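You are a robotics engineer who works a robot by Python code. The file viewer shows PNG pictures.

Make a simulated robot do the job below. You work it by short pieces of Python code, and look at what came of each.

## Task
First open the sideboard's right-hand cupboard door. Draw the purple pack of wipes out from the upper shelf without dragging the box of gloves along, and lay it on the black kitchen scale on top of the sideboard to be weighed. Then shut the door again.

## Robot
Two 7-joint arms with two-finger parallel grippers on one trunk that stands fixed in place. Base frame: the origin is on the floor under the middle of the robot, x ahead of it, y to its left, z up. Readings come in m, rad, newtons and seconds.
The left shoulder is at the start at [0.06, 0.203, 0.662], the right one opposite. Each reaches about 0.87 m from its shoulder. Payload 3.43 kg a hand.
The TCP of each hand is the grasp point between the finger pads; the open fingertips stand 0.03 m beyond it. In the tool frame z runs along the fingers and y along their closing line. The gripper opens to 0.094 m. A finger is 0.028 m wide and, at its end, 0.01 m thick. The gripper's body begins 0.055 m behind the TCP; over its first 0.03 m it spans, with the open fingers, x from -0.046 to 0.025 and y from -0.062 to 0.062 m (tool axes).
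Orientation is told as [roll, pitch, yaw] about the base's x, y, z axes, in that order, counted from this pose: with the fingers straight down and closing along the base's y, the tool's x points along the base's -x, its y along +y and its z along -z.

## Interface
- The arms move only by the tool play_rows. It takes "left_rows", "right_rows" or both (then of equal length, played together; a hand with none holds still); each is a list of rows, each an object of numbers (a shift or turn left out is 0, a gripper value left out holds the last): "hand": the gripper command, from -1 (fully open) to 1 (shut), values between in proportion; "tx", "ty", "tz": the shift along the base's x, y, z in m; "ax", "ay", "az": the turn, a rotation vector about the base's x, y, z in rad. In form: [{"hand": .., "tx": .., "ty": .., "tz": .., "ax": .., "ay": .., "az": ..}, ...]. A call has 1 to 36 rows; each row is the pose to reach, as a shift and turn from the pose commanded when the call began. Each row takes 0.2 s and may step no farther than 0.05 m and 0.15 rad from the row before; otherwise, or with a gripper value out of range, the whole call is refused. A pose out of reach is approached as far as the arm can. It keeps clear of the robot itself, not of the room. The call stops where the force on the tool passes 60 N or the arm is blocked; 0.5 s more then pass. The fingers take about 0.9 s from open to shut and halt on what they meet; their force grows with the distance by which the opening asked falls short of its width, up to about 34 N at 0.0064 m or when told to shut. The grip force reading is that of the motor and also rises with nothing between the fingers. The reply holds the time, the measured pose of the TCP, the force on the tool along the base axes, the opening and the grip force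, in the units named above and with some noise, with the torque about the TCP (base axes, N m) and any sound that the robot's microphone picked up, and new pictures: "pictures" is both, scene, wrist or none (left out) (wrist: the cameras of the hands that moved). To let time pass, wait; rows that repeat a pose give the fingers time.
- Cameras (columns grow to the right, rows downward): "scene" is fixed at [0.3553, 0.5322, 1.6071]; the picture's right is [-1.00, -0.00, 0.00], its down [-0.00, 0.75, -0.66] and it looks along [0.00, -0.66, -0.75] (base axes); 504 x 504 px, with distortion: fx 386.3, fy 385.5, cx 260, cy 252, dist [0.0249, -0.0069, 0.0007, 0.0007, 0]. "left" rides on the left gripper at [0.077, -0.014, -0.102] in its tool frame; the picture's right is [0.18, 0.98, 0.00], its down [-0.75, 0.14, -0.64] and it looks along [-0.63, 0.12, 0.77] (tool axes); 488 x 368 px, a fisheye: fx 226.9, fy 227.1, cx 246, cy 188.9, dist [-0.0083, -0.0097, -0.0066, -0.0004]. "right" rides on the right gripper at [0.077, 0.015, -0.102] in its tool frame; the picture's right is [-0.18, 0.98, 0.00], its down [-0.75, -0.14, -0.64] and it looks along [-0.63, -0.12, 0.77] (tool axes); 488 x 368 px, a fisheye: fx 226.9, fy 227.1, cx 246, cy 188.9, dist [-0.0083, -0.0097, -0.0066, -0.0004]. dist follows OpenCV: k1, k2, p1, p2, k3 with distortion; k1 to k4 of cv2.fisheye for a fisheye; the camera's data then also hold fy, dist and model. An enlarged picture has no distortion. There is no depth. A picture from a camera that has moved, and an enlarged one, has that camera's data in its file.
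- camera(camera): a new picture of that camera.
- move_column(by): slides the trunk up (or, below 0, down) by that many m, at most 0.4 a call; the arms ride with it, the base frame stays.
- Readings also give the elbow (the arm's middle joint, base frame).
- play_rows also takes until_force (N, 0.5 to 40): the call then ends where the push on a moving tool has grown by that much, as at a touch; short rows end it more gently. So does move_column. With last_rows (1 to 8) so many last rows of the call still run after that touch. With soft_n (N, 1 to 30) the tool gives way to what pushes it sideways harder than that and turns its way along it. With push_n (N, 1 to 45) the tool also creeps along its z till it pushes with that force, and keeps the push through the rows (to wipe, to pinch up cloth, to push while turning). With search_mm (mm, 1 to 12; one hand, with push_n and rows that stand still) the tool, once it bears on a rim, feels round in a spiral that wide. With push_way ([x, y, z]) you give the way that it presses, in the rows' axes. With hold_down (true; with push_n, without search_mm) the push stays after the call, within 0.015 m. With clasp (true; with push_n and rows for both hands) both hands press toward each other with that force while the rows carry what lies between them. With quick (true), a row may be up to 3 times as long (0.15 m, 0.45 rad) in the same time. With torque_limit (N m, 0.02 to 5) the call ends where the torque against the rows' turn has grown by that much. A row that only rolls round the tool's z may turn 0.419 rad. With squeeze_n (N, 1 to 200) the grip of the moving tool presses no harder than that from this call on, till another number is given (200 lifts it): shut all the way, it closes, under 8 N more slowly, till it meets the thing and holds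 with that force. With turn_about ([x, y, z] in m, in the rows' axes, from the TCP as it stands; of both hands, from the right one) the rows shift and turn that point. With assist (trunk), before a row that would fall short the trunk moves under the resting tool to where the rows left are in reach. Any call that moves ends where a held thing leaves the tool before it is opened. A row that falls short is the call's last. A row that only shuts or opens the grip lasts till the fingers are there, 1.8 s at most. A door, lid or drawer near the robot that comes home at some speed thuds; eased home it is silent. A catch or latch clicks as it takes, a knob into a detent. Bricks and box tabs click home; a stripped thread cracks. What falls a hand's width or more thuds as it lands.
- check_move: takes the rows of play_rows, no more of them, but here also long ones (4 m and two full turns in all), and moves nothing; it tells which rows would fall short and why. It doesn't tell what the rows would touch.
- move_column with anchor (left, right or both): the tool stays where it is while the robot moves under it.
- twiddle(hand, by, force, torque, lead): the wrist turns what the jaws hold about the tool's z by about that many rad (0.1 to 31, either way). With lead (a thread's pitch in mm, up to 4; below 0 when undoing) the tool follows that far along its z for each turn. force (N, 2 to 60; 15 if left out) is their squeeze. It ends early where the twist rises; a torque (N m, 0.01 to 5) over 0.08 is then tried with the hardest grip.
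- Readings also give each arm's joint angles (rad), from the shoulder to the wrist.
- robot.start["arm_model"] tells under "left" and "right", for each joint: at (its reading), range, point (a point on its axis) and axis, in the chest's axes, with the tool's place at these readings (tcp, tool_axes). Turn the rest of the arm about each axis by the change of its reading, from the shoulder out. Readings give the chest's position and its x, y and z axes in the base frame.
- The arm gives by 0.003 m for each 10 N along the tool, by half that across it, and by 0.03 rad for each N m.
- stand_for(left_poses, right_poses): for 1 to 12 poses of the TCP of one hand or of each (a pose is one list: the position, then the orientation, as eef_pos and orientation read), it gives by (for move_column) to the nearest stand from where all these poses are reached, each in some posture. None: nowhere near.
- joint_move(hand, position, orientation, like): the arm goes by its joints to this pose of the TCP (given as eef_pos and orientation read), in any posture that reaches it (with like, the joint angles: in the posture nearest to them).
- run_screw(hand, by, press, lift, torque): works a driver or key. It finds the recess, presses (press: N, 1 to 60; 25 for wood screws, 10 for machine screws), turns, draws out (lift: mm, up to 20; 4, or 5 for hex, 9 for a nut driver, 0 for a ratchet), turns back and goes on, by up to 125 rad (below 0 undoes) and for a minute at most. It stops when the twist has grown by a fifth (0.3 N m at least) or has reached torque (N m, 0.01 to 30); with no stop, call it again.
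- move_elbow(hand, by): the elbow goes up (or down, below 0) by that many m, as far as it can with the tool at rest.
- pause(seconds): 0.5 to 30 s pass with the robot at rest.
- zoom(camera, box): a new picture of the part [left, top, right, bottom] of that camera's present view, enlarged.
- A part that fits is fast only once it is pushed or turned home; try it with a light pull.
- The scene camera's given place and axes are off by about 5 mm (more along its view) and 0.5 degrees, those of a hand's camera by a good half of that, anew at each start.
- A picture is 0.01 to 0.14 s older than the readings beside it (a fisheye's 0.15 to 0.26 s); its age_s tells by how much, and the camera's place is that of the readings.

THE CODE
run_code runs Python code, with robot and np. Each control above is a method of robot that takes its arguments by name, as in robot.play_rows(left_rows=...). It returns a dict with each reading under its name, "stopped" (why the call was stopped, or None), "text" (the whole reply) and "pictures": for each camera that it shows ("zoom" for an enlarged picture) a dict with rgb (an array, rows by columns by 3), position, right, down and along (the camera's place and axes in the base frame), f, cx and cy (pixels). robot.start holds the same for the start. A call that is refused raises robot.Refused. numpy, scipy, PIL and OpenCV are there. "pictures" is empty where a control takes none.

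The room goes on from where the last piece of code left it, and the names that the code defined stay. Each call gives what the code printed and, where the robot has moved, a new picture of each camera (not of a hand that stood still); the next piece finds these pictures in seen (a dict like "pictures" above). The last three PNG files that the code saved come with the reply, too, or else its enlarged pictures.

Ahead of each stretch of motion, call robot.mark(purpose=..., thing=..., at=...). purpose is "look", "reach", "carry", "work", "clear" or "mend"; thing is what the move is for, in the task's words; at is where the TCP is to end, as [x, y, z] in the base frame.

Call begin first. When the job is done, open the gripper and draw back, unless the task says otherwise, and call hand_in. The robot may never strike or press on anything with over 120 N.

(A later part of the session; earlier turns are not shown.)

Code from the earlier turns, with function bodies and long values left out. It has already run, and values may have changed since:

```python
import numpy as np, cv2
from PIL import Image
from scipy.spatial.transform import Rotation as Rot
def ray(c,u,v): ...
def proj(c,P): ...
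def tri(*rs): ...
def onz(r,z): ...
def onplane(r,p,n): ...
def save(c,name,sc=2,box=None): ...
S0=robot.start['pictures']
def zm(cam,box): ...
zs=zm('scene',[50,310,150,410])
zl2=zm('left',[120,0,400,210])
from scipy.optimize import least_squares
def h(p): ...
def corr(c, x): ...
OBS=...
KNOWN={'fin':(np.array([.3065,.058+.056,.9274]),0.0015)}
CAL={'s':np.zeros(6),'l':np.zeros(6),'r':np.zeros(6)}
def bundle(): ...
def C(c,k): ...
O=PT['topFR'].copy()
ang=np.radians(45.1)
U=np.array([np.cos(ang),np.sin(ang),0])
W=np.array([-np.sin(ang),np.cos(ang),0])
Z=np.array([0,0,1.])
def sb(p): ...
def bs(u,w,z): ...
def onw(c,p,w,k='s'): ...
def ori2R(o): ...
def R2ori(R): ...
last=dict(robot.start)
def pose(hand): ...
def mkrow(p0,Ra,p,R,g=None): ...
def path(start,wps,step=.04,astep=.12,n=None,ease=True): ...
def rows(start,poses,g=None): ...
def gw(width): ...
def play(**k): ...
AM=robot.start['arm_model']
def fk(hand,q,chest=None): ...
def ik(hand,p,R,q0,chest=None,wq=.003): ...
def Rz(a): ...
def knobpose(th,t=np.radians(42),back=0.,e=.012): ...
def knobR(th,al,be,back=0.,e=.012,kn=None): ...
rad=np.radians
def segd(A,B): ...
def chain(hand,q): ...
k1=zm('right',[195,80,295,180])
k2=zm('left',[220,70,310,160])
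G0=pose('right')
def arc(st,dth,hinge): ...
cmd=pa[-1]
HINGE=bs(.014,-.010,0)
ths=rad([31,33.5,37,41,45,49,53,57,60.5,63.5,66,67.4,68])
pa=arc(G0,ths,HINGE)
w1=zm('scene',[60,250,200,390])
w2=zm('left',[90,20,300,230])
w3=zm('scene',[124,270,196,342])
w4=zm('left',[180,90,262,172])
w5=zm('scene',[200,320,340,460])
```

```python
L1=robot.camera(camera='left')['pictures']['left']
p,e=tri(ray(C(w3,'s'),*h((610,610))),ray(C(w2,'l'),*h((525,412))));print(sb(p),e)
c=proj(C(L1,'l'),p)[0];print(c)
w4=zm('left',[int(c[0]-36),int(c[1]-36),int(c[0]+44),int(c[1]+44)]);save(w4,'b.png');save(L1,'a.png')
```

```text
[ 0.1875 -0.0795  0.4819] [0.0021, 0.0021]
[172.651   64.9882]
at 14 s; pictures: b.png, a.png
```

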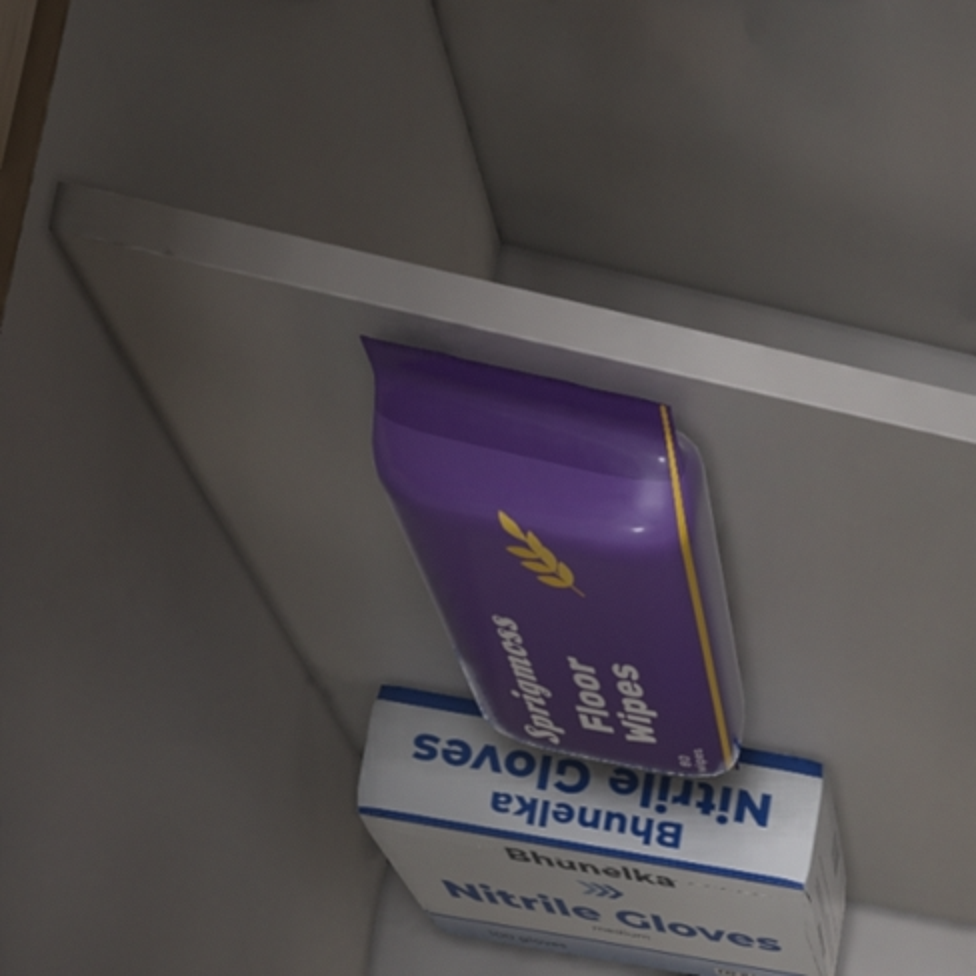

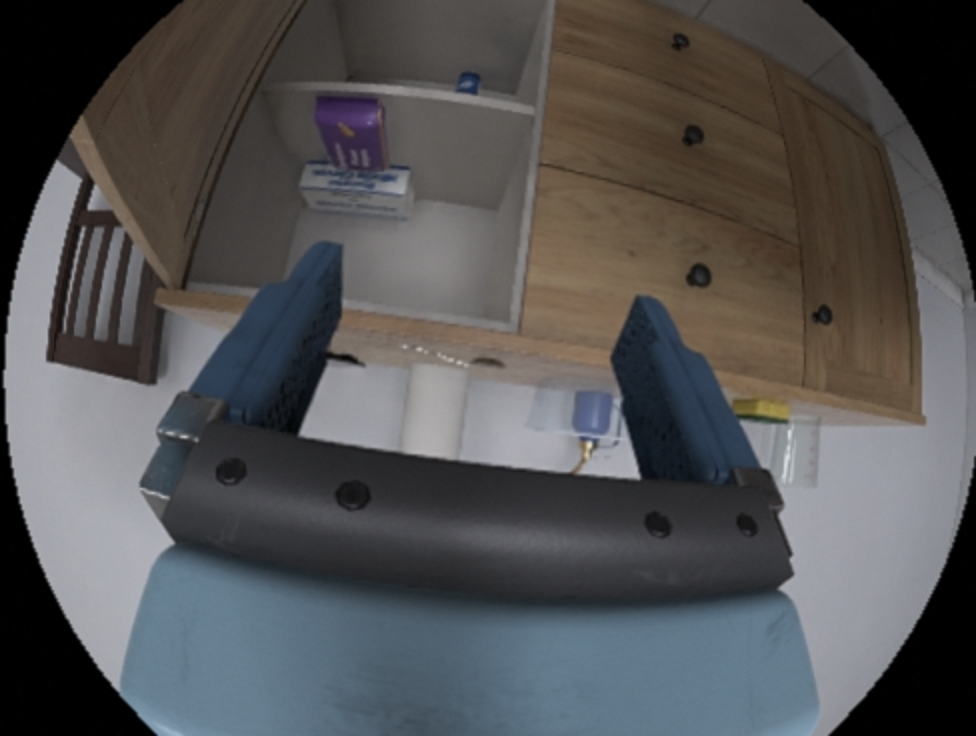

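```python
OBS.update({
 'finR':[('s',w3,h((919,672))),('l',w4,h((360,335)))],
 'finLy':[('s',w3,h((595,921))),('l',w4,h((663,405)))],
 'leafstem':[('s',w3,h((527,601))),('l',w4,h((585,597)))],
 'leaftip':[('s',w3,h((690,630))),('l',w4,h((499,510)))],
 'eighty':[('s',w3,h((215,415))),('l',w4,h((685,761)))],
 'shelfLtop':[('s',w1,h((325,956))),('l',w2,h((839,397)))],
 'shelfLbot':[('s',w1,h((335,971))),('l',w2,h((842,379)))],
 'boxFL':[('s',w1,h((435,393))),('l',w4,h((823,764)))],
 'gap':[('s',zs,(231,341)),('l',k2,(262,90))],
 'knob':[('r',k1,(246,248)),('l',k2,(184,269)),('s',zs,(239,236))],
})
OBS['topFR'].append(('l',w2,h((148,692))));OBS['topFRlow'].append(('l',w2,h((153,665))))
PT=bundle()
for k in CAL: print(k,np.degrees(CAL[k][:3]),CAL[k][3:])
for n in PT: print(n,sb(PT[n]))
def oz(c,k,p,z): return sb(onz(ray(C(c,k),*h(p)),z))
zf_=(PT['finR'][2]+PT['finLy'][2])/2
print('fin',[oz(w3,'s',p,zf_) for p in [(586,928),(919,672),(885,638),(560,900),(90,400),(415,183)]])
print('sides',[oz(w3,'s',p,zf_) for p in [(160,515),(490,865),(505,215),(840,545)]])
print('door top',[onz(ray(C(w5,'s'),*h(p)),.778) for p in [(490,409),(540,392),(424,260),(470,243)]])
```

```text
s [ 0.5955  0.1516 -0.2264] [-0.0014  0.0012 -0.002 ]
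l [-0.0656  0.4964 -0.3377] [0.0002 0.001  0.0032]
r [-0.2338 -0.4117 -0.0331] [-0.0002  0.0014  0.003 ]
T1 [ 0.1163  0.2829 -0.0001]
T2 [ 0.4497  0.2839 -0.0002]
T3 [-0.2171 -0.0508 -0.0001]
pBL [ 0.4095 -0.01    0.1296]
pBR [ 0.066  -0.0116  0.1292]
pTR [ 0.0671 -0.0123  0.7224]
topFR [ 0.0007 -0.0017  0.7985]
topFRlow [ 0.001  -0.0007  0.7801]
topBR [ 0.0014 -0.4218  0.7995]
lcd1 [ 0.03   -0.2702  0.8186]
lcd2 [ 0.0633 -0.2197  0.819 ]
lcd3 [ 0.0841 -0.2318  0.8199]
lcd4 [ 0.0508 -0.2816  0.8198]
knobLow [0.7007 0.0126 0.1829]
fin [0.1478 0.3921 0.9277]
finR [ 0.1349 -0.0316  0.4539]
finLy [ 0.234  -0.0308  0.4545]
leafstem [ 0.1998 -0.0971  0.4846]
leaftip [ 0.1756 -0.0649  0.4805]
eighty [ 0.2222 -0.1996  0.4822]
shelfLtop [ 0.4613 -0.0445  0.4301]
shelfLbot [ 0.4619 -0.0465  0.4107]
boxFL [ 0.2709 -0.2677  0.4308]
gap [ 0.4737 -0.0104  0.5415]
knob [0.4424 0.0117 0.6561]
fin [array([ 0.236 , -0.0309,  0.4542]), array([ 0.135 , -0.0315,  0.4542]), array([ 0.1349, -0.0453,  0.4542]), array([ 0.236 , -0.0415,  0.4542]), array([ 0.236 , -0.2475,  0.4542]), array([ 0.1359, -0.2473,  0.4542])]
sides [array([ 0.2429, -0.2043,  0.4542]), array([ 0.2423, -0.0613,  0.4542]), array([ 0.125 , -0.2216,  0.4542]), array([ 0.1259, -0.0753,  0.4542])]
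door top [array([0.3359, 0.1615, 0.778 ]), array([0.3203, 0.1559, 0.778 ]), array([0.3567, 0.1114, 0.778 ]), array([0.3418, 0.1054, 0.778 ])]
at 14 s; pictures: none, as the robot has not moved
```

```python
def boxd(P,lo,hi): return np.linalg.norm(np.maximum(0,np.maximum(np.array(lo)-P,P-np.array(hi))),axis=-1)
def SB(P): P=np.atleast_2d(P)-O; return np.stack([P@U,P@W,P[:,2]],1)
def doord(P,th=rad(67.5)):
    Q=SB((np.atleast_2d(P)-HINGE)@Rz(th)+HINGE); return boxd(Q,[.012,-.028,.07],[.472,-.008,.779])
def cabd(P):
    Q=SB(P)
    return np.min([boxd(Q,[0,-.42,.76],[1.4,0,.8]),boxd(Q,[.46,-.42,0],[1.4,-.008,.8]),boxd(Q,[.01,-.42,0],[.03,-.028,.8]),boxd(Q,[0,-.42,.411],[.47,-.045,.43])],0)
def segs(hand,q,chest=None):
    p,R,J=fk(hand,q,chest);t=np.linspace(0,1,15)[:,None]
    return dict(up=J[1]*(1-t)+J[3]*t,fore=J[3]*(1-t)+J[5]*t,hand=J[5]*(1-t)+(p-.055*R[:,2])*t,cam=(p+R@np.array([.085,-.014 if hand=='left' else .014,-.11]))[None])
def sim(hand,poses,q=None,show=True,chest=None,th=rad(67.5)):
    q=np.array(last[hand+'_joint angles']) if q is None else q;Q=[]
    for p,R in poses:
        q,e=ik(hand,p,R,q,chest);Q.append(q);s=segs(hand,q,chest)
        if show: print(np.round(sb(p),3),np.round(q,2),round(e,3),'elb',np.round(fk(hand,q,chest)[2][3],2),'door',{k:float(round(doord(v,th).min(),3)) for k,v in s.items()},'cab',round(min(cabd(v).min() for v in s.values()),3))
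    return Q
def flatR(yaw,tilt=0.,cam='left'):
    z=np.array([np.cos(yaw)*np.cos(tilt),np.sin(yaw)*np.cos(tilt),-np.sin(tilt)])
    x=np.array([-np.sin(yaw),np.cos(yaw),0])*(1 if cam=='left' else -1)
    return np.stack([x,np.cross(z,x),z],1)
YIN=ang-np.pi/2
RL=flatR(YIN-rad(20))
tip=bs(.19,-.046,.4545); pin=tip-.03*RL[:,2]
stL=pose('left')
pl=path(stL,[(pin-.13*RL[:,2]+.07*Z,RL),(pin-.05*RL[:,2],RL)])
Q=sim('left',pl+[(pin,RL),(pin-.08*RL[:,2],RL)])
```

```text
[0.392 0.377 0.857] [-0.87 -0.13 -0.91  1.67  0.2   1.02 -1.04] 0.0 elb [0.07 0.35 0.97] door {'up': 0.263, 'fore': 0.3, 'hand': 0.219, 'cam': 0.226} cab 0.427
[0.386 0.369 0.843] [-0.89 -0.17 -0.9   1.75  0.19  0.92 -1.12] 0.0 elb [0.06 0.36 0.97] door {'up': 0.263, 'fore': 0.286, 'hand': 0.205, 'cam': 0.214} cab 0.418
[0.377 0.359 0.826] [-0.93 -0.2  -0.93  1.86  0.22  0.79 -1.24] 0.0 elb [0.05 0.37 0.96] door {'up': 0.263, 'fore': 0.264, 'hand': 0.188, 'cam': 0.201} cab 0.406
[0.369 0.347 0.807] [-1.   -0.23 -0.99  1.95  0.26  0.66 -1.39] 0.0 elb [0.05 0.38 0.96] door {'up': 0.263, 'fore': 0.238, 'hand': 0.172, 'cam': 0.19} cab 0.394
[0.36  0.334 0.788] [-1.15 -0.27 -1.11  2.04  0.3   0.53 -1.55] 0.0 elb [0.06 0.4  0.95] door {'up': 0.263, 'fore': 0.212, 'hand': 0.158, 'cam': 0.183} cab 0.381
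[0.351 0.319 0.769] [-1.33 -0.34 -1.26  2.11  0.3   0.39 -1.68] 0.0 elb [0.07 0.42 0.93] door {'up': 0.263, 'fore': 0.188, 'hand': 0.146, 'cam': 0.177} cab 0.368
[0.342 0.304 0.749] [-1.51 -0.43 -1.39  2.17  0.24  0.26 -1.78] 0.0 elb [0.09 0.44 0.91] door {'up': 0.263, 'fore': 0.165, 'hand': 0.134, 'cam': 0.173} cab 0.354
[0.333 0.288 0.729] [-1.65 -0.53 -1.5   2.22  0.17  0.14 -1.87] 0.0 elb [0.11 0.46 0.89] door {'up': 0.263, 'fore': 0.146, 'hand': 0.126, 'cam': 0.171} cab 0.339
[0.324 0.27  0.708] [-1.77 -0.64 -1.59  2.25  0.08  0.03 -1.96] 0.0 elb [0.14 0.48 0.86] door {'up': 0.262, 'fore': 0.133, 'hand': 0.119, 'cam': 0.171} cab 0.324
[0.315 0.252 0.687] [-1.87 -0.75 -1.68  2.27 -0.01 -0.05 -2.05] 0.0 elb [0.17 0.49 0.82] door {'up': 0.259, 'fore': 0.124, 'hand': 0.115, 'cam': 0.174} cab 0.311
[0.305 0.234 0.665] [-1.96 -0.87 -1.76  2.27 -0.12 -0.12 -2.15] 0.0 elb [0.19 0.5  0.79] door {'up': 0.255, 'fore': 0.116, 'hand': 0.111, 'cam': 0.18} cab 0.299
[0.296 0.214 0.644] [-2.03 -0.99 -1.83  2.24 -0.22 -0.15 -2.24] 0.0 elb [0.22 0.5  0.75] door {'up': 0.249, 'fore': 0.112, 'hand': 0.11, 'cam': 0.188} cab 0.289
[0.287 0.194 0.622] [-2.08 -1.11 -1.88  2.2  -0.33 -0.16 -2.33] 0.0 elb [0.24 0.49 0.71] door {'up': 0.243, 'fore': 0.11, 'hand': 0.11, 'cam': 0.197} cab 0.281
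[0.277 0.174 0.599] [-2.13 -1.24 -1.91  2.15 -0.45 -0.14 -2.42] 0.0 elb [0.26 0.48 0.67] door {'up': 0.236, 'fore': 0.113, 'hand': 0.113, 'cam': 0.206} cab 0.276
[0.267 0.153 0.577] [-2.17 -1.37 -1.93  2.08 -0.56 -0.09 -2.51] 0.0 elb [0.28 0.47 0.63] door {'up': 0.229, 'fore': 0.118, 'hand': 0.121, 'cam': 0.215} cab 0.267
[0.258 0.132 0.554] [-2.21 -1.47 -1.96  1.99 -1.18 -0.06 -2.07] 0.001 elb [0.29 0.45 0.6 ] door {'up': 0.22, 'fore': 0.121, 'hand': 0.129, 'cam': 0.221} cab 0.243
[0.248 0.111 0.531] [-2.25 -1.47 -2.03  1.94 -1.89 -0.14 -1.47] 0.015 elb [0.3  0.44 0.6 ] door {'up': 0.214, 'fore': 0.124, 'hand': 0.134, 'cam': 0.225} cab 0.231
[0.238 0.088 0.508] [-2.25 -1.47 -2.07  1.94 -1.85 -0.16 -1.56] 0.044 elb [0.3  0.44 0.6 ] door {'up': 0.215, 'fore': 0.121, 'hand': 0.13, 'cam': 0.221} cab 0.236
[0.228 0.061 0.483] [-2.25 -1.47 -2.1   1.95 -1.7  -0.15 -1.71] 0.077 elb [0.3  0.44 0.6 ] door {'up': 0.215, 'fore': 0.117, 'hand': 0.125, 'cam': 0.217} cab 0.241
[0.221 0.039 0.463] [-2.25 -1.47 -2.13  1.95 -1.62 -0.15 -1.8 ] 0.103 elb [0.3  0.44 0.59] door {'up': 0.215, 'fore': 0.115, 'hand': 0.122, 'cam': 0.214} cab 0.24
[0.217 0.029 0.454] [-2.25 -1.47 -2.13  1.95 -1.59 -0.15 -1.84] 0.115 elb [0.3  0.44 0.59] door {'up': 0.215, 'fore': 0.114, 'hand': 0.121, 'cam': 0.213} cab 0.24
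[ 0.2   -0.018  0.454] [-2.25 -1.47 -2.11  1.97 -1.36 -0.12 -2.06] 0.163 elb [0.3  0.44 0.6 ] door {'up': 0.215, 'fore': 0.111, 'hand': 0.117, 'cam': 0.21} cab 0.241
[0.228 0.057 0.454] [-2.25 -1.47 -2.15  1.93 -1.71 -0.18 -1.72] 0.088 elb [0.3  0.44 0.59] door {'up': 0.215, 'fore': 0.117, 'hand': 0.123, 'cam': 0.216} cab 0.24
at 14 s; pictures: none, as the robot has not moved
```

```python
def iksw(hand,p,R,sw,q0,chest=None):
    """sw: elbow swivel from up toward the outside (rad)"""
    rg=np.array(AM[hand]['range']);q0=np.clip(q0,rg[:,0]+1e-3,rg[:,1]-1e-3)
    def f(q):
        a,b,J=fk(hand,q,chest);return np.r_[a-p,.2*Rot.from_matrix(b@R.T).as_rotvec(),.05*(swiv(hand,J)-sw),1e-4*(q-q0)]
    s=least_squares(f,q0,bounds=(rg[:,0],rg[:,1]),max_nfev=100);return s.x,np.linalg.norm(s.fun[:7])
def swiv(hand,J):
    a=J[5]-J[1];a/=np.linalg.norm(a);up=Z-a*a[2];up/=np.linalg.norm(up);lf=np.cross(up,a)*(1 if hand=='left' else -1)
    e=J[3]-J[1];return np.arctan2(e@lf,e@up)
qn=np.array(last['left_joint angles']);print('now swivel',np.degrees(swiv('left',fk('left',qn)[2])))
for cam in('left','right'):
  RL=flatR(YIN-rad(20),cam=cam)
  for sw in (45,60,75,90):
    sols=[]
    for q5 in(-2.5,-1,0,1,2.5):
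      for q6 in(-.7,.7):
        for q7 in (-2,0,2):
          q,e=iksw('left',pin-.05*RL[:,2],RL,rad(sw),np.array([.4,1.3,1,1.3,q5,q6,q7]))
          if e<.002 and not any(np.abs(q-s).max()<.05 for s in sols): sols.append(q)
    for q in sols:
        s=segs('left',q);print(cam,sw,np.round(q,2),np.round(fk('left',q)[2][3],2),{k:float(round(doord(v).min(),3)) for k,v in s.items()})
```

```text
now swivel 36.05502258092859
left 45 [ 0.21  1.35  0.37  1.55 -1.36 -0.84 -1.55] [0.4  0.27 0.69] {'up': 0.093, 'fore': 0.111, 'hand': 0.146, 'cam': 0.235}
left 45 [0.21 1.35 0.37 1.55 1.78 0.84 1.59] [0.4  0.27 0.69] {'up': 0.093, 'fore': 0.111, 'hand': 0.146, 'cam': 0.235}
left 60 [ 0.37  1.43  0.59  1.55 -1.52 -0.65 -1.59] [0.39 0.31 0.65] {'up': 0.121, 'fore': 0.12, 'hand': 0.146, 'cam': 0.235}
left 60 [0.37 1.43 0.59 1.55 1.63 0.65 1.55] [0.39 0.31 0.65] {'up': 0.121, 'fore': 0.12, 'hand': 0.146, 'cam': 0.235}
left 75 [ 0.5   1.54  0.8   1.55 -1.71 -0.46 -1.58] [0.37 0.33 0.6 ] {'up': 0.141, 'fore': 0.12, 'hand': 0.146, 'cam': 0.235}
left 75 [0.5  1.54 0.8  1.55 1.43 0.46 1.57] [0.37 0.33 0.6 ] {'up': 0.141, 'fore': 0.121, 'hand': 0.146, 'cam': 0.235}
left 90 [ 0.61  1.68  0.98  1.55 -2.03 -0.28 -1.42] [0.36 0.34 0.55] {'up': 0.153, 'fore': 0.115, 'hand': 0.146, 'cam': 0.235}
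left 90 [0.61 1.68 0.98 1.55 1.11 0.28 1.72] [0.36 0.34 0.55] {'up': 0.153, 'fore': 0.115, 'hand': 0.146, 'cam': 0.235}
right 45 [ 0.21  1.35  0.37  1.55 -1.36 -0.84  1.59] [0.4  0.27 0.69] {'up': 0.093, 'fore': 0.111, 'hand': 0.146, 'cam': 0.065}
right 45 [ 0.21  1.35  0.37  1.55  1.78  0.84 -1.55] [0.4  0.27 0.69] {'up': 0.093, 'fore': 0.111, 'hand': 0.146, 'cam': 0.065}
right 60 [ 0.37  1.43  0.59  1.55 -1.51 -0.65  1.55] [0.39 0.31 0.65] {'up': 0.121, 'fore': 0.12, 'hand': 0.146, 'cam': 0.065}
right 60 [ 0.37  1.43  0.59  1.55  1.63  0.65 -1.59] [0.39 0.31 0.65] {'up': 0.121, 'fore': 0.12, 'hand': 0.146, 'cam': 0.065}
right 75 [ 0.5   1.54  0.8   1.55 -1.71 -0.46  1.56] [0.37 0.33 0.6 ] {'up': 0.141, 'fore': 0.12, 'hand': 0.146, 'cam': 0.065}
right 75 [ 0.5   1.54  0.8   1.55  1.43  0.46 -1.58] [0.37 0.33 0.6 ] {'up': 0.141, 'fore': 0.12, 'hand': 0.146, 'cam': 0.065}
right 90 [ 0.61  1.68  0.98  1.55 -2.03 -0.28  1.72] [0.35 0.34 0.55] {'up': 0.153, 'fore': 0.115, 'hand': 0.146, 'cam': 0.065}
right 90 [ 0.61  1.68  0.98  1.55  1.11  0.28 -1.42] [0.35 0.34 0.55] {'up': 0.153, 'fore': 0.115, 'hand': 0.146, 'cam': 0.065}
at 14 s; pictures: none, as the robot has not moved
```

```python
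RL=flatR(YIN-rad(20))
preL=pin-.06*RL[:,2]
for seed in ([.42,1.46,.66,1.55,-1.57,-.59,-1.59],[.42,1.46,.66,1.55,1.57,.59,1.55]):
    qg,e=iksw('left',preL,RL,rad(65),np.array(seed));print('goal',qg,e)
    for t in np.linspace(0,1,13):
        q=qn*(1-t)+qg*t;p,R,J=fk('left',q);s=segs('left',q)
        line=stL[0]+(preL-stL[0])*np.clip((p-stL[0])@(preL-stL[0])/np.sum((preL-stL[0])**2),0,1)
        print(round(t,2),np.round(sb(p),3),'off',round(np.linalg.norm(p-line),3),np.round(R[:,2],2),'door',{k:float(round(doord(v).min(),3)) for k,v in s.items()},'tip',doord(p+.03*R[:,2]),cabd(p+.03*R[:,2]))
    RH=flatR(rad(-80))
    Q=sim('left',path((preL,RL),[(bs(.29,.19,.53),RL),(bs(.31,.22,.8),RL),(np.array([.55,.02,.92]),RH)],n=12),q=qg)
```

```text
goal [ 0.4387  1.4497  0.6607  1.5815 -1.5812 -0.5931 -1.5985] 3.2664848709538535e-09
0.0 [0.394 0.381 0.866] off 0.003 [ 0.5  -0.5  -0.71] door {'up': 0.263, 'fore': 0.307, 'hand': 0.226, 'cam': 0.232} tip [0.2046] [0.3621]
0.08 [0.416 0.344 0.842] off 0.034 [ 0.55 -0.3  -0.78] door {'up': 0.26, 'fore': 0.273, 'hand': 0.228, 'cam': 0.227} tip [0.2327] [0.3265]
0.17 [0.436 0.304 0.812] off 0.071 [ 0.58 -0.14 -0.8 ] door {'up': 0.243, 'fore': 0.236, 'hand': 0.235, 'cam': 0.23} tip [0.2661] [0.289]
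0.25 [0.452 0.262 0.773] off 0.104 [ 0.61 -0.04 -0.79] door {'up': 0.221, 'fore': 0.199, 'hand': 0.23, 'cam': 0.242} tip [0.2991] [0.248]
0.33 [0.46  0.217 0.724] off 0.132 [ 0.63 -0.01 -0.78] door {'up': 0.194, 'fore': 0.164, 'hand': 0.215, 'cam': 0.263} tip [0.3247] [0.2119]
0.42 [0.458 0.175 0.666] off 0.151 [ 0.65 -0.04 -0.76] door {'up': 0.164, 'fore': 0.133, 'hand': 0.206, 'cam': 0.29} tip [0.3391] [0.168]
0.5 [0.443 0.136 0.602] off 0.158 [ 0.65 -0.13 -0.75] door {'up': 0.133, 'fore': 0.108, 'hand': 0.209, 'cam': 0.31} tip [0.339] [0.1275]
0.58 [0.414 0.103 0.54 ] off 0.151 [ 0.63 -0.26 -0.73] door {'up': 0.108, 'fore': 0.094, 'hand': 0.21, 'cam': 0.318} tip [0.3231] [0.0997]
0.67 [0.375 0.077 0.486] off 0.131 [ 0.59 -0.43 -0.69] door {'up': 0.095, 'fore': 0.095, 'hand': 0.204, 'cam': 0.312} tip [0.2932] [0.1039]
0.75 [0.328 0.058 0.448] off 0.102 [ 0.54 -0.6  -0.6 ] door {'up': 0.099, 'fore': 0.11, 'hand': 0.192, 'cam': 0.296} tip [0.2541] [0.0791]
0.83 [0.282 0.045 0.43 ] off 0.066 [ 0.48 -0.75 -0.45] door {'up': 0.11, 'fore': 0.122, 'hand': 0.176, 'cam': 0.274} tip [0.2132] [0.0638]
0.92 [0.244 0.038 0.433] off 0.032 [ 0.44 -0.86 -0.25] door {'up': 0.122, 'fore': 0.126, 'hand': 0.16, 'cam': 0.252} tip [0.1784] [0.0554]
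1.0 [0.221 0.039 0.454] off 0.0 [ 0.42 -0.91 -0.  ] door {'up': 0.135, 'fore': 0.123, 'hand': 0.146, 'cam': 0.235} tip [0.1558] [0.0606]
[0.231 0.062 0.459] [ 0.49  1.4   0.65  1.65 -1.6  -0.61 -1.6 ] 0.0 elb [0.37 0.35 0.64] door {'up': 0.15, 'fore': 0.127, 'hand': 0.146, 'cam': 0.235} cab 0.161
[0.252 0.11  0.473] [ 0.59  1.3   0.63  1.77 -1.64 -0.65 -1.57] 0.0 elb [0.35 0.39 0.67] door {'up': 0.176, 'fore': 0.135, 'hand': 0.148, 'cam': 0.237} cab 0.211
[0.276 0.162 0.499] [ 0.69  1.15  0.62  1.89 -1.7  -0.7  -1.49] 0.0 elb [0.32 0.42 0.7 ] door {'up': 0.2, 'fore': 0.146, 'hand': 0.149, 'cam': 0.238} cab 0.253
[0.29 0.19 0.53] [ 0.74  1.03  0.63  1.96 -1.73 -0.74 -1.42] 0.0 elb [0.3  0.44 0.74] door {'up': 0.213, 'fore': 0.155, 'hand': 0.153, 'cam': 0.241} cab 0.277
[0.297 0.201 0.575] [ 0.76  0.9   0.66  2.01 -1.73 -0.75 -1.33] 0.0 elb [0.28 0.44 0.78] door {'up': 0.22, 'fore': 0.161, 'hand': 0.156, 'cam': 0.243} cab 0.287
[0.303 0.21  0.635] [ 0.78  0.74  0.72  2.05 -1.73 -0.77 -1.19] 0.0 elb [0.26 0.43 0.83] door {'up': 0.227, 'fore': 0.165, 'hand': 0.159, 'cam': 0.245} cab 0.29
[0.307 0.216 0.702] [ 0.78  0.57  0.77  2.04 -1.74 -0.8  -1.  ] 0.0 elb [0.22 0.42 0.88] door {'up': 0.233, 'fore': 0.166, 'hand': 0.16, 'cam': 0.247} cab 0.274
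[0.31  0.219 0.767] [ 0.78  0.42  0.8   2.   -1.76 -0.84 -0.81] 0.0 elb [0.19 0.4  0.92] door {'up': 0.239, 'fore': 0.164, 'hand': 0.161, 'cam': 0.247} cab 0.271
[0.308 0.217 0.821] [ 0.75  0.34  0.81  1.9  -1.84 -0.89 -0.6 ] 0.0 elb [0.18 0.38 0.93] door {'up': 0.241, 'fore': 0.174, 'hand': 0.172, 'cam': 0.253} cab 0.269
[0.288 0.194 0.87 ] [ 0.63  0.36  0.81  1.75 -1.97 -0.92 -0.38] 0.0 elb [0.19 0.37 0.94] door {'up': 0.233, 'fore': 0.184, 'hand': 0.186, 'cam': 0.264} cab 0.252
[0.265 0.167 0.904] [ 0.5   0.4   0.8   1.62 -2.06 -0.92 -0.23] 0.0 elb [0.21 0.36 0.93] door {'up': 0.221, 'fore': 0.189, 'hand': 0.2, 'cam': 0.273} cab 0.231
[0.254 0.153 0.92 ] [ 0.43  0.43  0.8   1.55 -2.11 -0.92 -0.16] 0.0 elb [0.22 0.35 0.93] door {'up': 0.214, 'fore': 0.191, 'hand': 0.208, 'cam': 0.279} cab 0.221
goal [0.4387 1.4497 0.6609 1.5817 1.5602 0.593  1.5433] 2.9562856525828154e-09
0.0 [0.394 0.381 0.866] off 0.003 [ 0.5  -0.5  -0.71] door {'up': 0.263, 'fore': 0.307, 'hand': 0.226, 'cam': 0.232} tip [0.2046] [0.3621]
0.08 [0.373 0.324 0.855] off 0.039 [ 0.47 -0.52 -0.72] door {'up': 0.26, 'fore': 0.273, 'hand': 0.209, 'cam': 0.179} tip [0.2002] [0.3052]
0.17 [0.353 0.269 0.828] off 0.064 [ 0.41 -0.55 -0.72] door {'up': 0.243, 'fore': 0.236, 'hand': 0.2, 'cam': 0.137} tip [0.1955] [0.2486]
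0.25 [0.334 0.219 0.788] off 0.076 [ 0.35 -0.6  -0.72] door {'up': 0.221, 'fore': 0.199, 'hand': 0.191, 'cam': 0.117} tip [0.1929] [0.1987]
0.33 [0.315 0.176 0.738] off 0.077 [ 0.28 -0.65 -0.7 ] door {'up': 0.194, 'fore': 0.164, 'hand': 0.189, 'cam': 0.108} tip [0.1894] [0.1617]
0.42 [0.296 0.141 0.685] off 0.07 [ 0.21 -0.72 -0.67] door {'up': 0.164, 'fore': 0.133, 'hand': 0.189, 'cam': 0.111} tip [0.1823] [0.1539]
0.5 [0.276 0.113 0.632] off 0.057 [ 0.15 -0.78 -0.6 ] door {'up': 0.133, 'fore': 0.108, 'hand': 0.186, 'cam': 0.125} tip [0.172] [0.1735]
0.58 [0.256 0.093 0.583] off 0.042 [ 0.12 -0.85 -0.52] door {'up': 0.108, 'fore': 0.094, 'hand': 0.178, 'cam': 0.146} tip [0.16] [0.1808]
0.67 [0.238 0.077 0.541] off 0.029 [ 0.12 -0.9  -0.42] door {'up': 0.095, 'fore': 0.095, 'hand': 0.169, 'cam': 0.172} tip [0.1485] [0.1408]
0.75 [0.223 0.064 0.508] off 0.021 [ 0.15 -0.94 -0.3 ] door {'up': 0.099, 'fore': 0.11, 'hand': 0.159, 'cam': 0.2} tip [0.1401] [0.1102]
0.83 [0.214 0.054 0.483] off 0.018 [ 0.22 -0.96 -0.19] door {'up': 0.11, 'fore': 0.123, 'hand': 0.151, 'cam': 0.222} tip [0.1374] [0.0876]
0.92 [0.213 0.045 0.466] off 0.012 [ 0.31 -0.95 -0.09] door {'up': 0.122, 'fore': 0.126, 'hand': 0.149, 'cam': 0.235} tip [0.1422] [0.0715]
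1.0 [0.221 0.039 0.454] off 0.0 [ 0.42 -0.91 -0.  ] door {'up': 0.135, 'fore': 0.123, 'hand': 0.146, 'cam': 0.235} tip [0.1558] [0.0606]
[0.231 0.062 0.459] [0.49 1.4  0.65 1.65 1.55 0.61 1.55] 0.0 elb [0.37 0.35 0.64] door {'up': 0.15, 'fore': 0.127, 'hand': 0.146, 'cam': 0.235} cab 0.161
[0.252 0.11  0.473] [0.59 1.3  0.63 1.77 1.5  0.65 1.57] 0.0 elb [0.35 0.39 0.67] door {'up': 0.176, 'fore': 0.135, 'hand': 0.148, 'cam': 0.237} cab 0.211
[0.276 0.162 0.499] [0.69 1.15 0.62 1.9  1.44 0.7  1.65] 0.0 elb [0.32 0.42 0.7 ] door {'up': 0.2, 'fore': 0.146, 'hand': 0.15, 'cam': 0.238} cab 0.253
[0.29 0.19 0.53] [0.74 1.03 0.63 1.96 1.41 0.74 1.73] 0.0 elb [0.3  0.44 0.74] door {'up': 0.213, 'fore': 0.155, 'hand': 0.153, 'cam': 0.241} cab 0.277
[0.297 0.201 0.575] [0.76 0.9  0.66 2.01 1.41 0.75 1.82] 0.0 elb [0.28 0.44 0.78] door {'up': 0.22, 'fore': 0.161, 'hand': 0.156, 'cam': 0.243} cab 0.287
[0.303 0.21  0.635] [0.78 0.74 0.72 2.05 1.41 0.77 1.96] 0.0 elb [0.26 0.43 0.83] door {'up': 0.227, 'fore': 0.166, 'hand': 0.159, 'cam': 0.245} cab 0.29
[0.307 0.216 0.702] [0.78 0.57 0.77 2.04 1.4  0.8  2.14] 0.0 elb [0.22 0.42 0.88] door {'up': 0.233, 'fore': 0.166, 'hand': 0.16, 'cam': 0.247} cab 0.274
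[0.31  0.219 0.767] [0.78 0.42 0.8  2.   1.38 0.84 2.33] 0.0 elb [0.19 0.4  0.92] door {'up': 0.239, 'fore': 0.164, 'hand': 0.161, 'cam': 0.247} cab 0.271
[0.308 0.217 0.821] [0.75 0.34 0.81 1.91 1.3  0.89 2.54] 0.0 elb [0.18 0.38 0.93] door {'up': 0.241, 'fore': 0.174, 'hand': 0.172, 'cam': 0.253} cab 0.269
[0.288 0.194 0.87 ] [0.63 0.36 0.81 1.75 1.18 0.92 2.76] 0.0 elb [0.19 0.37 0.94] door {'up': 0.233, 'fore': 0.184, 'hand': 0.186, 'cam': 0.264} cab 0.252
[0.265 0.167 0.904] [0.5  0.4  0.8  1.62 1.08 0.92 2.91] 0.0 elb [0.21 0.36 0.93] door {'up': 0.221, 'fore': 0.189, 'hand': 0.2, 'cam': 0.273} cab 0.231
[0.254 0.153 0.92 ] [0.43 0.43 0.8  1.55 1.03 0.92 2.98] 0.0 elb [0.22 0.35 0.93] door {'up': 0.214, 'fore': 0.191, 'hand': 0.208, 'cam': 0.279} cab 0.221
at 14 s; pictures: none, as the robot has not moved
```

```python
print('leg foot',onz(ray(C(zl2,'l'),*h((648,598))),0))
print('top corner',[onz(ray(C(zl2,'l'),*h((905,822))),z) for z in(.72,.76,.8)])
print('other',[onz(ray(C(S0['left'],'l'),419,299),z) for z in(.72,.76)])
print('bin',onz(ray(C(S0['right'],'r'),410,172),0))
qg,e=iksw('left',preL,RL,rad(70),np.array([.42,1.46,.66,1.55,-1.57,-.59,-1.59]));print(qg)
for t in np.linspace(0,1,13):
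    q=qn*(1-t)+qg*t;p,R,J=fk('left',q);s=segs('left',q)
    print(round(t,2),np.round(sb(p),3),np.round(J[3],2),'door',{k:float(round(doord(v).min(),3)) for k,v in s.items()},round(segd(chain('left',q),chain('right',last['right_joint angles'])),3))
```

```text
leg foot [0.3826 0.6272 0.    ]
top corner [array([0.4222, 0.6042, 0.72  ]), array([0.3997, 0.5379, 0.76  ]), array([0.3773, 0.4716, 0.8   ])]
other [array([1.2572, 1.4793, 0.72  ]), array([1.1359, 1.3095, 0.76  ])]
bin [1.1127 0.8138 0.    ]
[ 0.4848  1.488   0.729   1.5815 -1.6446 -0.5289 -1.5934]
0.0 [0.394 0.381 0.866] [0.07 0.35 0.97] door {'up': 0.263, 'fore': 0.307, 'hand': 0.226, 'cam': 0.232} 0.257
0.08 [0.415 0.344 0.84 ] [0.1  0.32 0.99] door {'up': 0.26, 'fore': 0.272, 'hand': 0.227, 'cam': 0.227} 0.257
0.17 [0.434 0.304 0.808] [0.14 0.29 0.99] door {'up': 0.242, 'fore': 0.234, 'hand': 0.233, 'cam': 0.229} 0.254
0.25 [0.45  0.261 0.767] [0.18 0.27 0.98] door {'up': 0.219, 'fore': 0.196, 'hand': 0.228, 'cam': 0.241} 0.244
0.33 [0.457 0.217 0.714] [0.22 0.25 0.97] door {'up': 0.191, 'fore': 0.16, 'hand': 0.213, 'cam': 0.263} 0.23
0.42 [0.454 0.175 0.653] [0.26 0.25 0.94] door {'up': 0.16, 'fore': 0.129, 'hand': 0.205, 'cam': 0.29} 0.215
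0.5 [0.437 0.137 0.587] [0.3  0.25 0.91] door {'up': 0.13, 'fore': 0.105, 'hand': 0.209, 'cam': 0.309} 0.198
0.58 [0.407 0.106 0.524] [0.33 0.25 0.87] door {'up': 0.105, 'fore': 0.093, 'hand': 0.208, 'cam': 0.314} 0.183
0.67 [0.365 0.08  0.47 ] [0.36 0.27 0.82] door {'up': 0.096, 'fore': 0.098, 'hand': 0.201, 'cam': 0.307} 0.168
0.75 [0.318 0.061 0.435] [0.38 0.28 0.77] door {'up': 0.103, 'fore': 0.115, 'hand': 0.188, 'cam': 0.29} 0.156
0.83 [0.273 0.047 0.421] [0.39 0.3  0.72] door {'up': 0.115, 'fore': 0.125, 'hand': 0.173, 'cam': 0.268} 0.151
0.92 [0.238 0.039 0.429] [0.39 0.32 0.67] door {'up': 0.128, 'fore': 0.127, 'hand': 0.158, 'cam': 0.248} 0.155
1.0 [0.221 0.039 0.455] [0.38 0.33 0.62] door {'up': 0.142, 'fore': 0.123, 'hand': 0.146, 'cam': 0.235} 0.167
at 14 s; pictures: none, as the robot has not moved
```

```python
TC=sb([.39,.535,0])
def tabd(P): return boxd(SB(P),[TC[0],TC[1],0],[TC[0]+1.2,TC[1]+1,.77])
qg,e=iksw('left',preL,RL,rad(67),np.array([.42,1.46,.66,1.55,-1.57,-.59,-1.59]))
robot.mark(purpose='reach',thing='purple pack of wipes',at=pin.tolist())
r=robot.joint_move(hand='left',position=preL.tolist(),orientation=R2ori(RL).tolist(),like=qg.tolist());last.update(r);print(r['text']);print(preL,R2ori(RL),qg)
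```

```text
clock: 18.4
left_eef_pos: [0.609, -0.0831, 0.4551]
left_orientation: [1.564, 0.0, -2.702]
left_ft_force: [0.5, -0.3, 0.5]
left_ft_torque: [-0.02, -0.01, 0.0]
left_width: 0.094
left_grasp_force: 0.1
left_joint angles: [0.443, 1.44, 0.668, 1.597, -1.567, -0.581, -1.613]
left_elbow: [0.3805, 0.3281, 0.635]
right_eef_pos: [0.2993, 0.1062, 0.6704]
right_orientation: [0.749, -0.5, -0.021]
right_ft_force: [-0.5, 0.4, 0.2]
right_ft_torque: [0.29, 0.22, -0.04]
right_width: 0.0335
right_grasp_force: 34.2
right_joint angles: [0.091, 0.265, 1.082, 2.512, -1.922, 0.286, 2.505]
right_elbow: [0.1708, -0.2969, 0.9766]
trunk travel left (down, up): [-0.217, 0.033]
chest position: [0.0017, -0.0006, 0.6624]
chest axes: [[1.0, 0.0, -0.0026], [0.0, 1.0, -0.0003], [0.0026, 0.0003, 1.0]]
[ 0.608  -0.0842  0.4545] [ 1.5708  0.     -2.7035] [ 0.4575  1.4646  0.6882  1.5815 -1.6057 -0.5674 -1.5974]
at 18 s; pictures: scene, left
```

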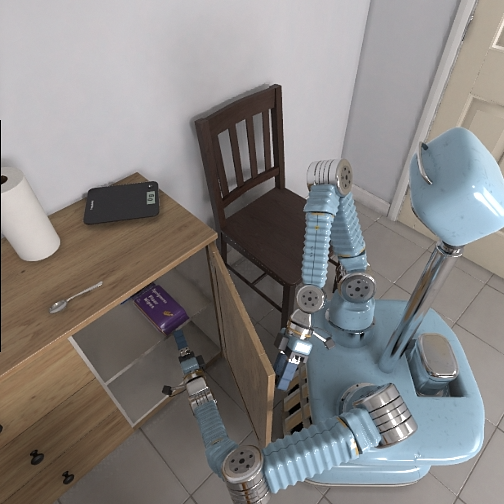

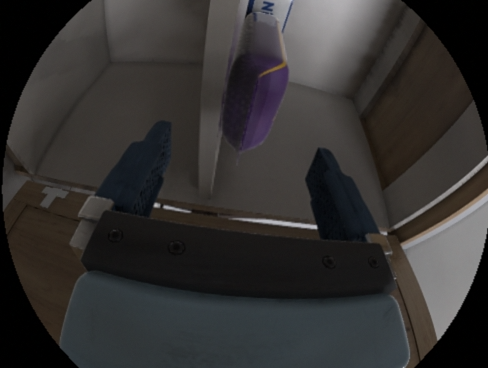

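```python
def bright(c,name,sc=2,g=.6):
    im=(255*(c['rgb']/255.)**g).astype(np.uint8);Image.fromarray(im).resize((int(im.shape[1]*sc),int(im.shape[0]*sc)),Image.BICUBIC).save(name)
v1=zm('left',[185,40,305,160]);bright(v1,'a.png')
v2=zm('left',[150,0,350,200]);bright(v2,'b.png')
v3=zm('scene',[135,290,215,370]);bright(v3,'c.png',g=.8)
for n in('finR','finLy'):print(n,proj(C(v1,'l'),PT[n])*2)
```

```text
finR [[ 409.7353 1006.8345]]
finLy [[540.4776 459.7041]]
at 18 s; pictures: a.png, b.png, c.png
```

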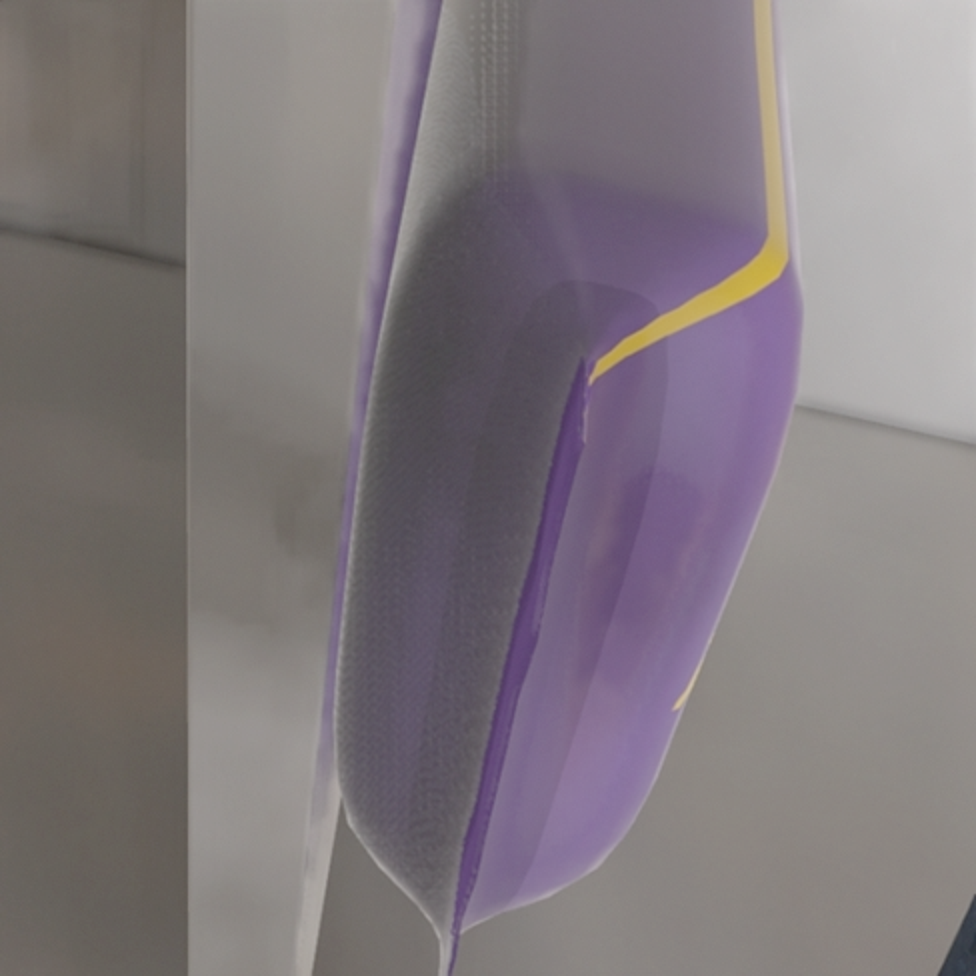

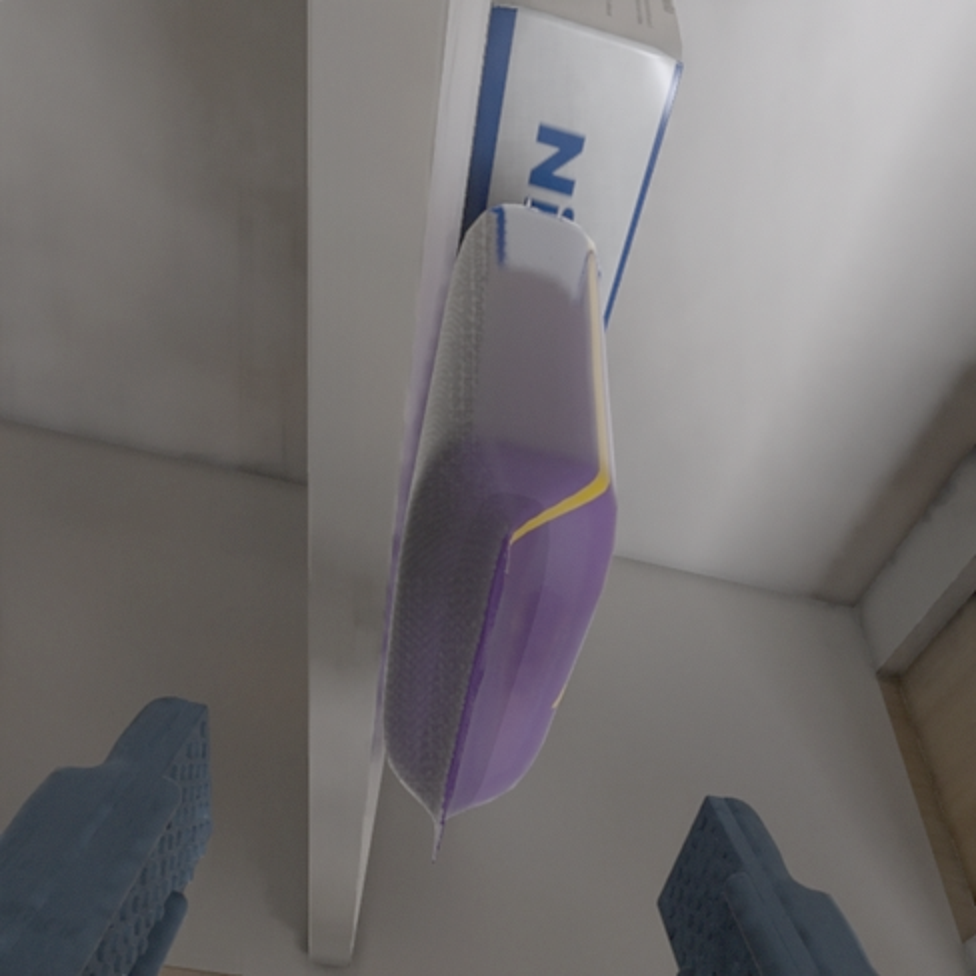

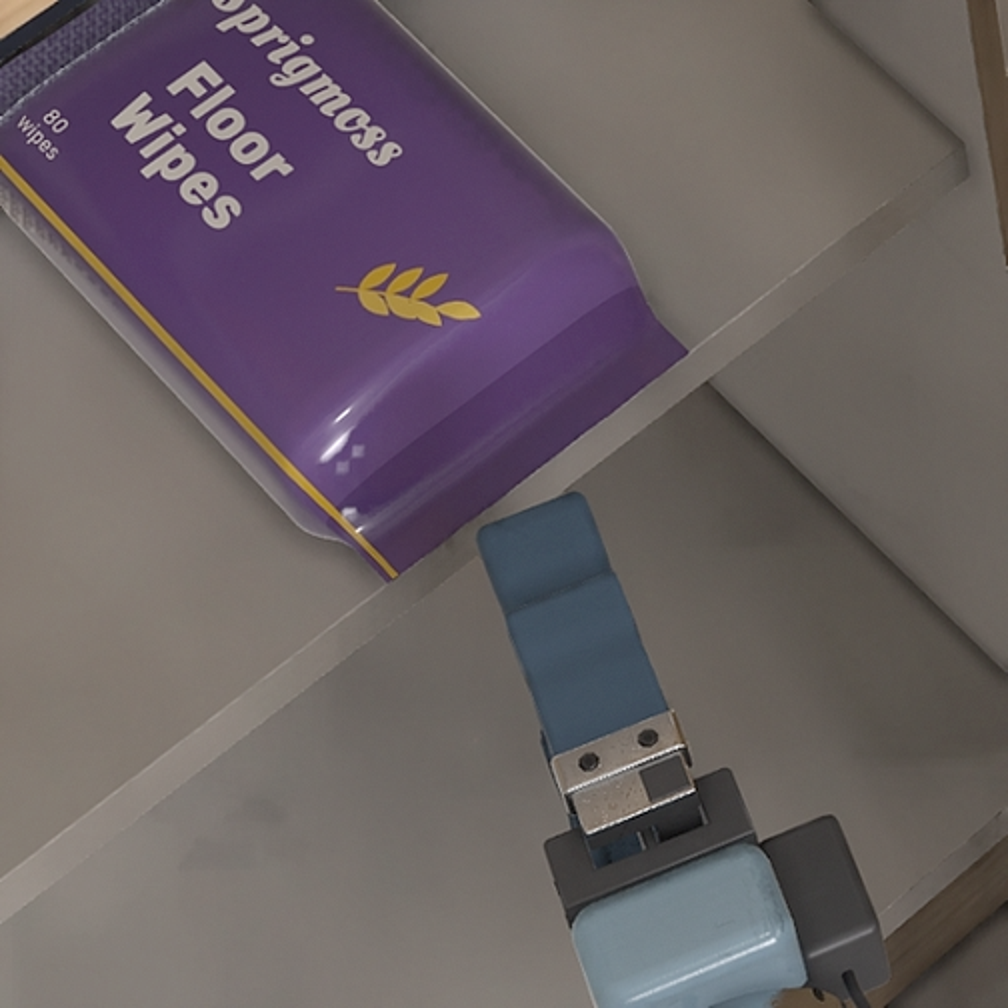

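```python
OBS['finR'].append(('l',v2,h((435,862))));OBS['finLy'].append(('l',v1,h((590,380))))
OBS['boxFL'].append(('l',v2,h((492,5))))
OBS['shelfRtop']=[('s',v3,h((965,150))),('l',v2,h((352,962))),('l',w4,h((50,226)))]
OBS['shelfRbot']=[('s',v3,h((969,178))),('l',v2,h((308,955))),('l',w4,h((60,180)))]
OBS['ybend']=[('s',w3,h((490,820))),('l',v1,h((778,255)))]
pL,RLm=pose('left')
OBS['fin2']=[('s',v3,h((527,507)))];KNOWN['fin2']=(pL+RLm@np.array([0,.055,.03]),.0015)
PT=bundle()
for k in CAL: print(k,np.degrees(CAL[k][:3]),CAL[k][3:])
for n in PT: print(n,sb(PT[n]))
zf_=(PT['finR'][2]+PT['finLy'][2])/2
print('fin',[oz(w3,'s',p,zf_) for p in [(586,928),(919,672),(885,638),(560,900),(90,400),(415,183)]])
def onu(c,k,p,u): return sb(onplane(ray(C(c,k),*h(p)),bs(u,0,0),U))
print('right profile',[onu(v2,'l',p,sb(PT['finR'])[0]) for p in[(435,862),(440,822),(510,790),(535,755),(392,770)]])
print('yellow profile',[onu(v1,'l',p,sb(PT['finLy'])[0]) for p in[(590,380),(615,352),(680,315),(775,265),(772,200)]])
```

```text
big finLy l 3.930631801511426
s [ 0.5079  0.1287 -0.1722] [-0.0018  0.0004 -0.0004]
l [-0.0185  0.4846 -0.1928] [0.     0.0032 0.0051]
r [-0.2359 -0.4385  0.0032] [0.0015 0.0022 0.0037]
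T1 [ 0.1184  0.2828 -0.0001]
T2 [ 0.4518  0.2834 -0.0001]
T3 [-0.2153 -0.0503 -0.0002]
pBL [ 0.4107 -0.0102  0.1303]
pBR [ 0.0677 -0.0117  0.1291]
pTR [ 0.0685 -0.0117  0.7231]
topFR [ 0.0026 -0.0008  0.7993]
topFRlow [ 0.0027 -0.0002  0.7808]
topBR [ 0.0022 -0.4212  0.7986]
lcd1 [ 0.031  -0.2694  0.8182]
lcd2 [ 0.0643 -0.2189  0.8188]
lcd3 [ 0.085  -0.2311  0.8196]
lcd4 [ 0.0517 -0.2809  0.8194]
knobLow [0.702  0.0113 0.1825]
fin [0.1483 0.3918 0.9275]
finR [ 0.1378 -0.0268  0.459 ]
finLy [ 0.2372 -0.0304  0.458 ]
leafstem [ 0.2019 -0.0946  0.4881]
leaftip [ 0.178  -0.0626  0.4841]
eighty [ 0.2241 -0.1969  0.4854]
shelfLtop [ 0.462  -0.0421  0.4349]
shelfLbot [ 0.4627 -0.0441  0.4157]
boxFL [ 0.2725 -0.2619  0.4367]
gap [ 0.4741 -0.0084  0.5455]
knob [0.4426 0.013  0.6589]
shelfRtop [ 0.0319 -0.041   0.4356]
shelfRbot [ 0.0299 -0.043   0.4162]
ybend [ 0.2422 -0.0576  0.4776]
fin2 [0.2116 0.0097 0.5102]
fin [array([ 0.2381, -0.0284,  0.4585]), array([ 0.1376, -0.0288,  0.4585]), array([ 0.1375, -0.0426,  0.4585]), array([ 0.238 , -0.039 ,  0.4585]), array([ 0.238 , -0.2439,  0.4585]), array([ 0.1384, -0.2436,  0.4585])]
right profile [array([ 0.1378, -0.0258,  0.4587]), array([ 0.1378, -0.042 ,  0.459 ]), array([ 0.1378, -0.0608,  0.4818]), array([ 0.1378, -0.0792,  0.4904]), array([ 0.1378, -0.0605,  0.4412])]
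yellow profile [array([ 0.2372, -0.036 ,  0.4586]), array([ 0.2372, -0.0419,  0.4611]), array([ 0.2372, -0.0515,  0.4682]), array([ 0.2372, -0.0661,  0.4795]), array([ 0.2372, -0.0804,  0.4796])]
at 18 s; pictures: none, as the robot has not moved
```

```python
RL=flatR(YIN-rad(13))
tip=bs(.194,-.0405,.4585); pin=tip-.03*RL[:,2]
stL=pose('left')
pl=path(stL,[(pin-.02*RL[:,2],RL),(pin,RL)],n=7)
Q=sim('left',[pl[-1],(pin+.07*W+.02*U,RL)])
robot.mark(purpose='reach',thing='purple pack of wipes',at=pin.tolist())
r=play(left_rows=rows(stL,pl,[gw(x) for x in(.07,.04,.02,.018,.018,.018,.018)]),until_force=3)
v4=zm('left',[170,60,330,220]);bright(v4,'a.png');v5=zm('scene',[135,290,215,370]);bright(v5,'c.png',g=.8)
```

```text
[ 0.201 -0.011  0.458] [ 0.32  1.52  0.69  1.52 -1.21 -0.59 -1.9 ] 0.0 elb [0.39 0.28 0.63] door {'up': 0.1, 'fore': 0.105, 'hand': 0.121, 'cam': 0.221} cab 0.092
[0.221 0.059 0.458] [ 0.48  1.41  0.65  1.74 -1.24 -0.65 -1.95] 0.0 elb [0.38 0.34 0.64] door {'up': 0.146, 'fore': 0.109, 'hand': 0.113, 'cam': 0.212} cab 0.16
clock: 21.1
left_eef_pos: [0.627, -0.1344, 0.4577]
left_orientation: [1.574, -0.004, -2.583]
left_ft_force: [-0.9, -0.2, 0.8]
left_ft_torque: [0.01, -0.02, -0.01]
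left_width: 0.017
left_grasp_force: 0.0
left_joint angles: [0.363, 1.548, 0.757, 1.529, -1.23, -0.532, -1.95]
left_elbow: [0.3864, 0.2874, 0.6117]
right_eef_pos: [0.2993, 0.1061, 0.6704]
right_orientation: [0.749, -0.5, -0.021]
right_ft_force: [-0.5, 1.5, 0.7]
right_ft_torque: [0.22, 0.23, -0.05]
right_width: 0.0335
right_grasp_force: 34.3
right_joint angles: [0.089, 0.26, 1.08, 2.51, -1.911, 0.278, 2.496]
right_elbow: [0.1683, -0.2943, 0.9778]
left joints allow a turn about the tool's z of: [1.396, -6.283]
trunk travel left (down, up): [-0.217, 0.033]
chest position: [0.002, 0.0003, 0.662]
chest axes: [[1.0, 0.0, -0.0026], [0.0, 1.0, -0.0001], [0.0026, 0.0001, 1.0]]
at 21 s; pictures: scene, left, a.png, c.png
```

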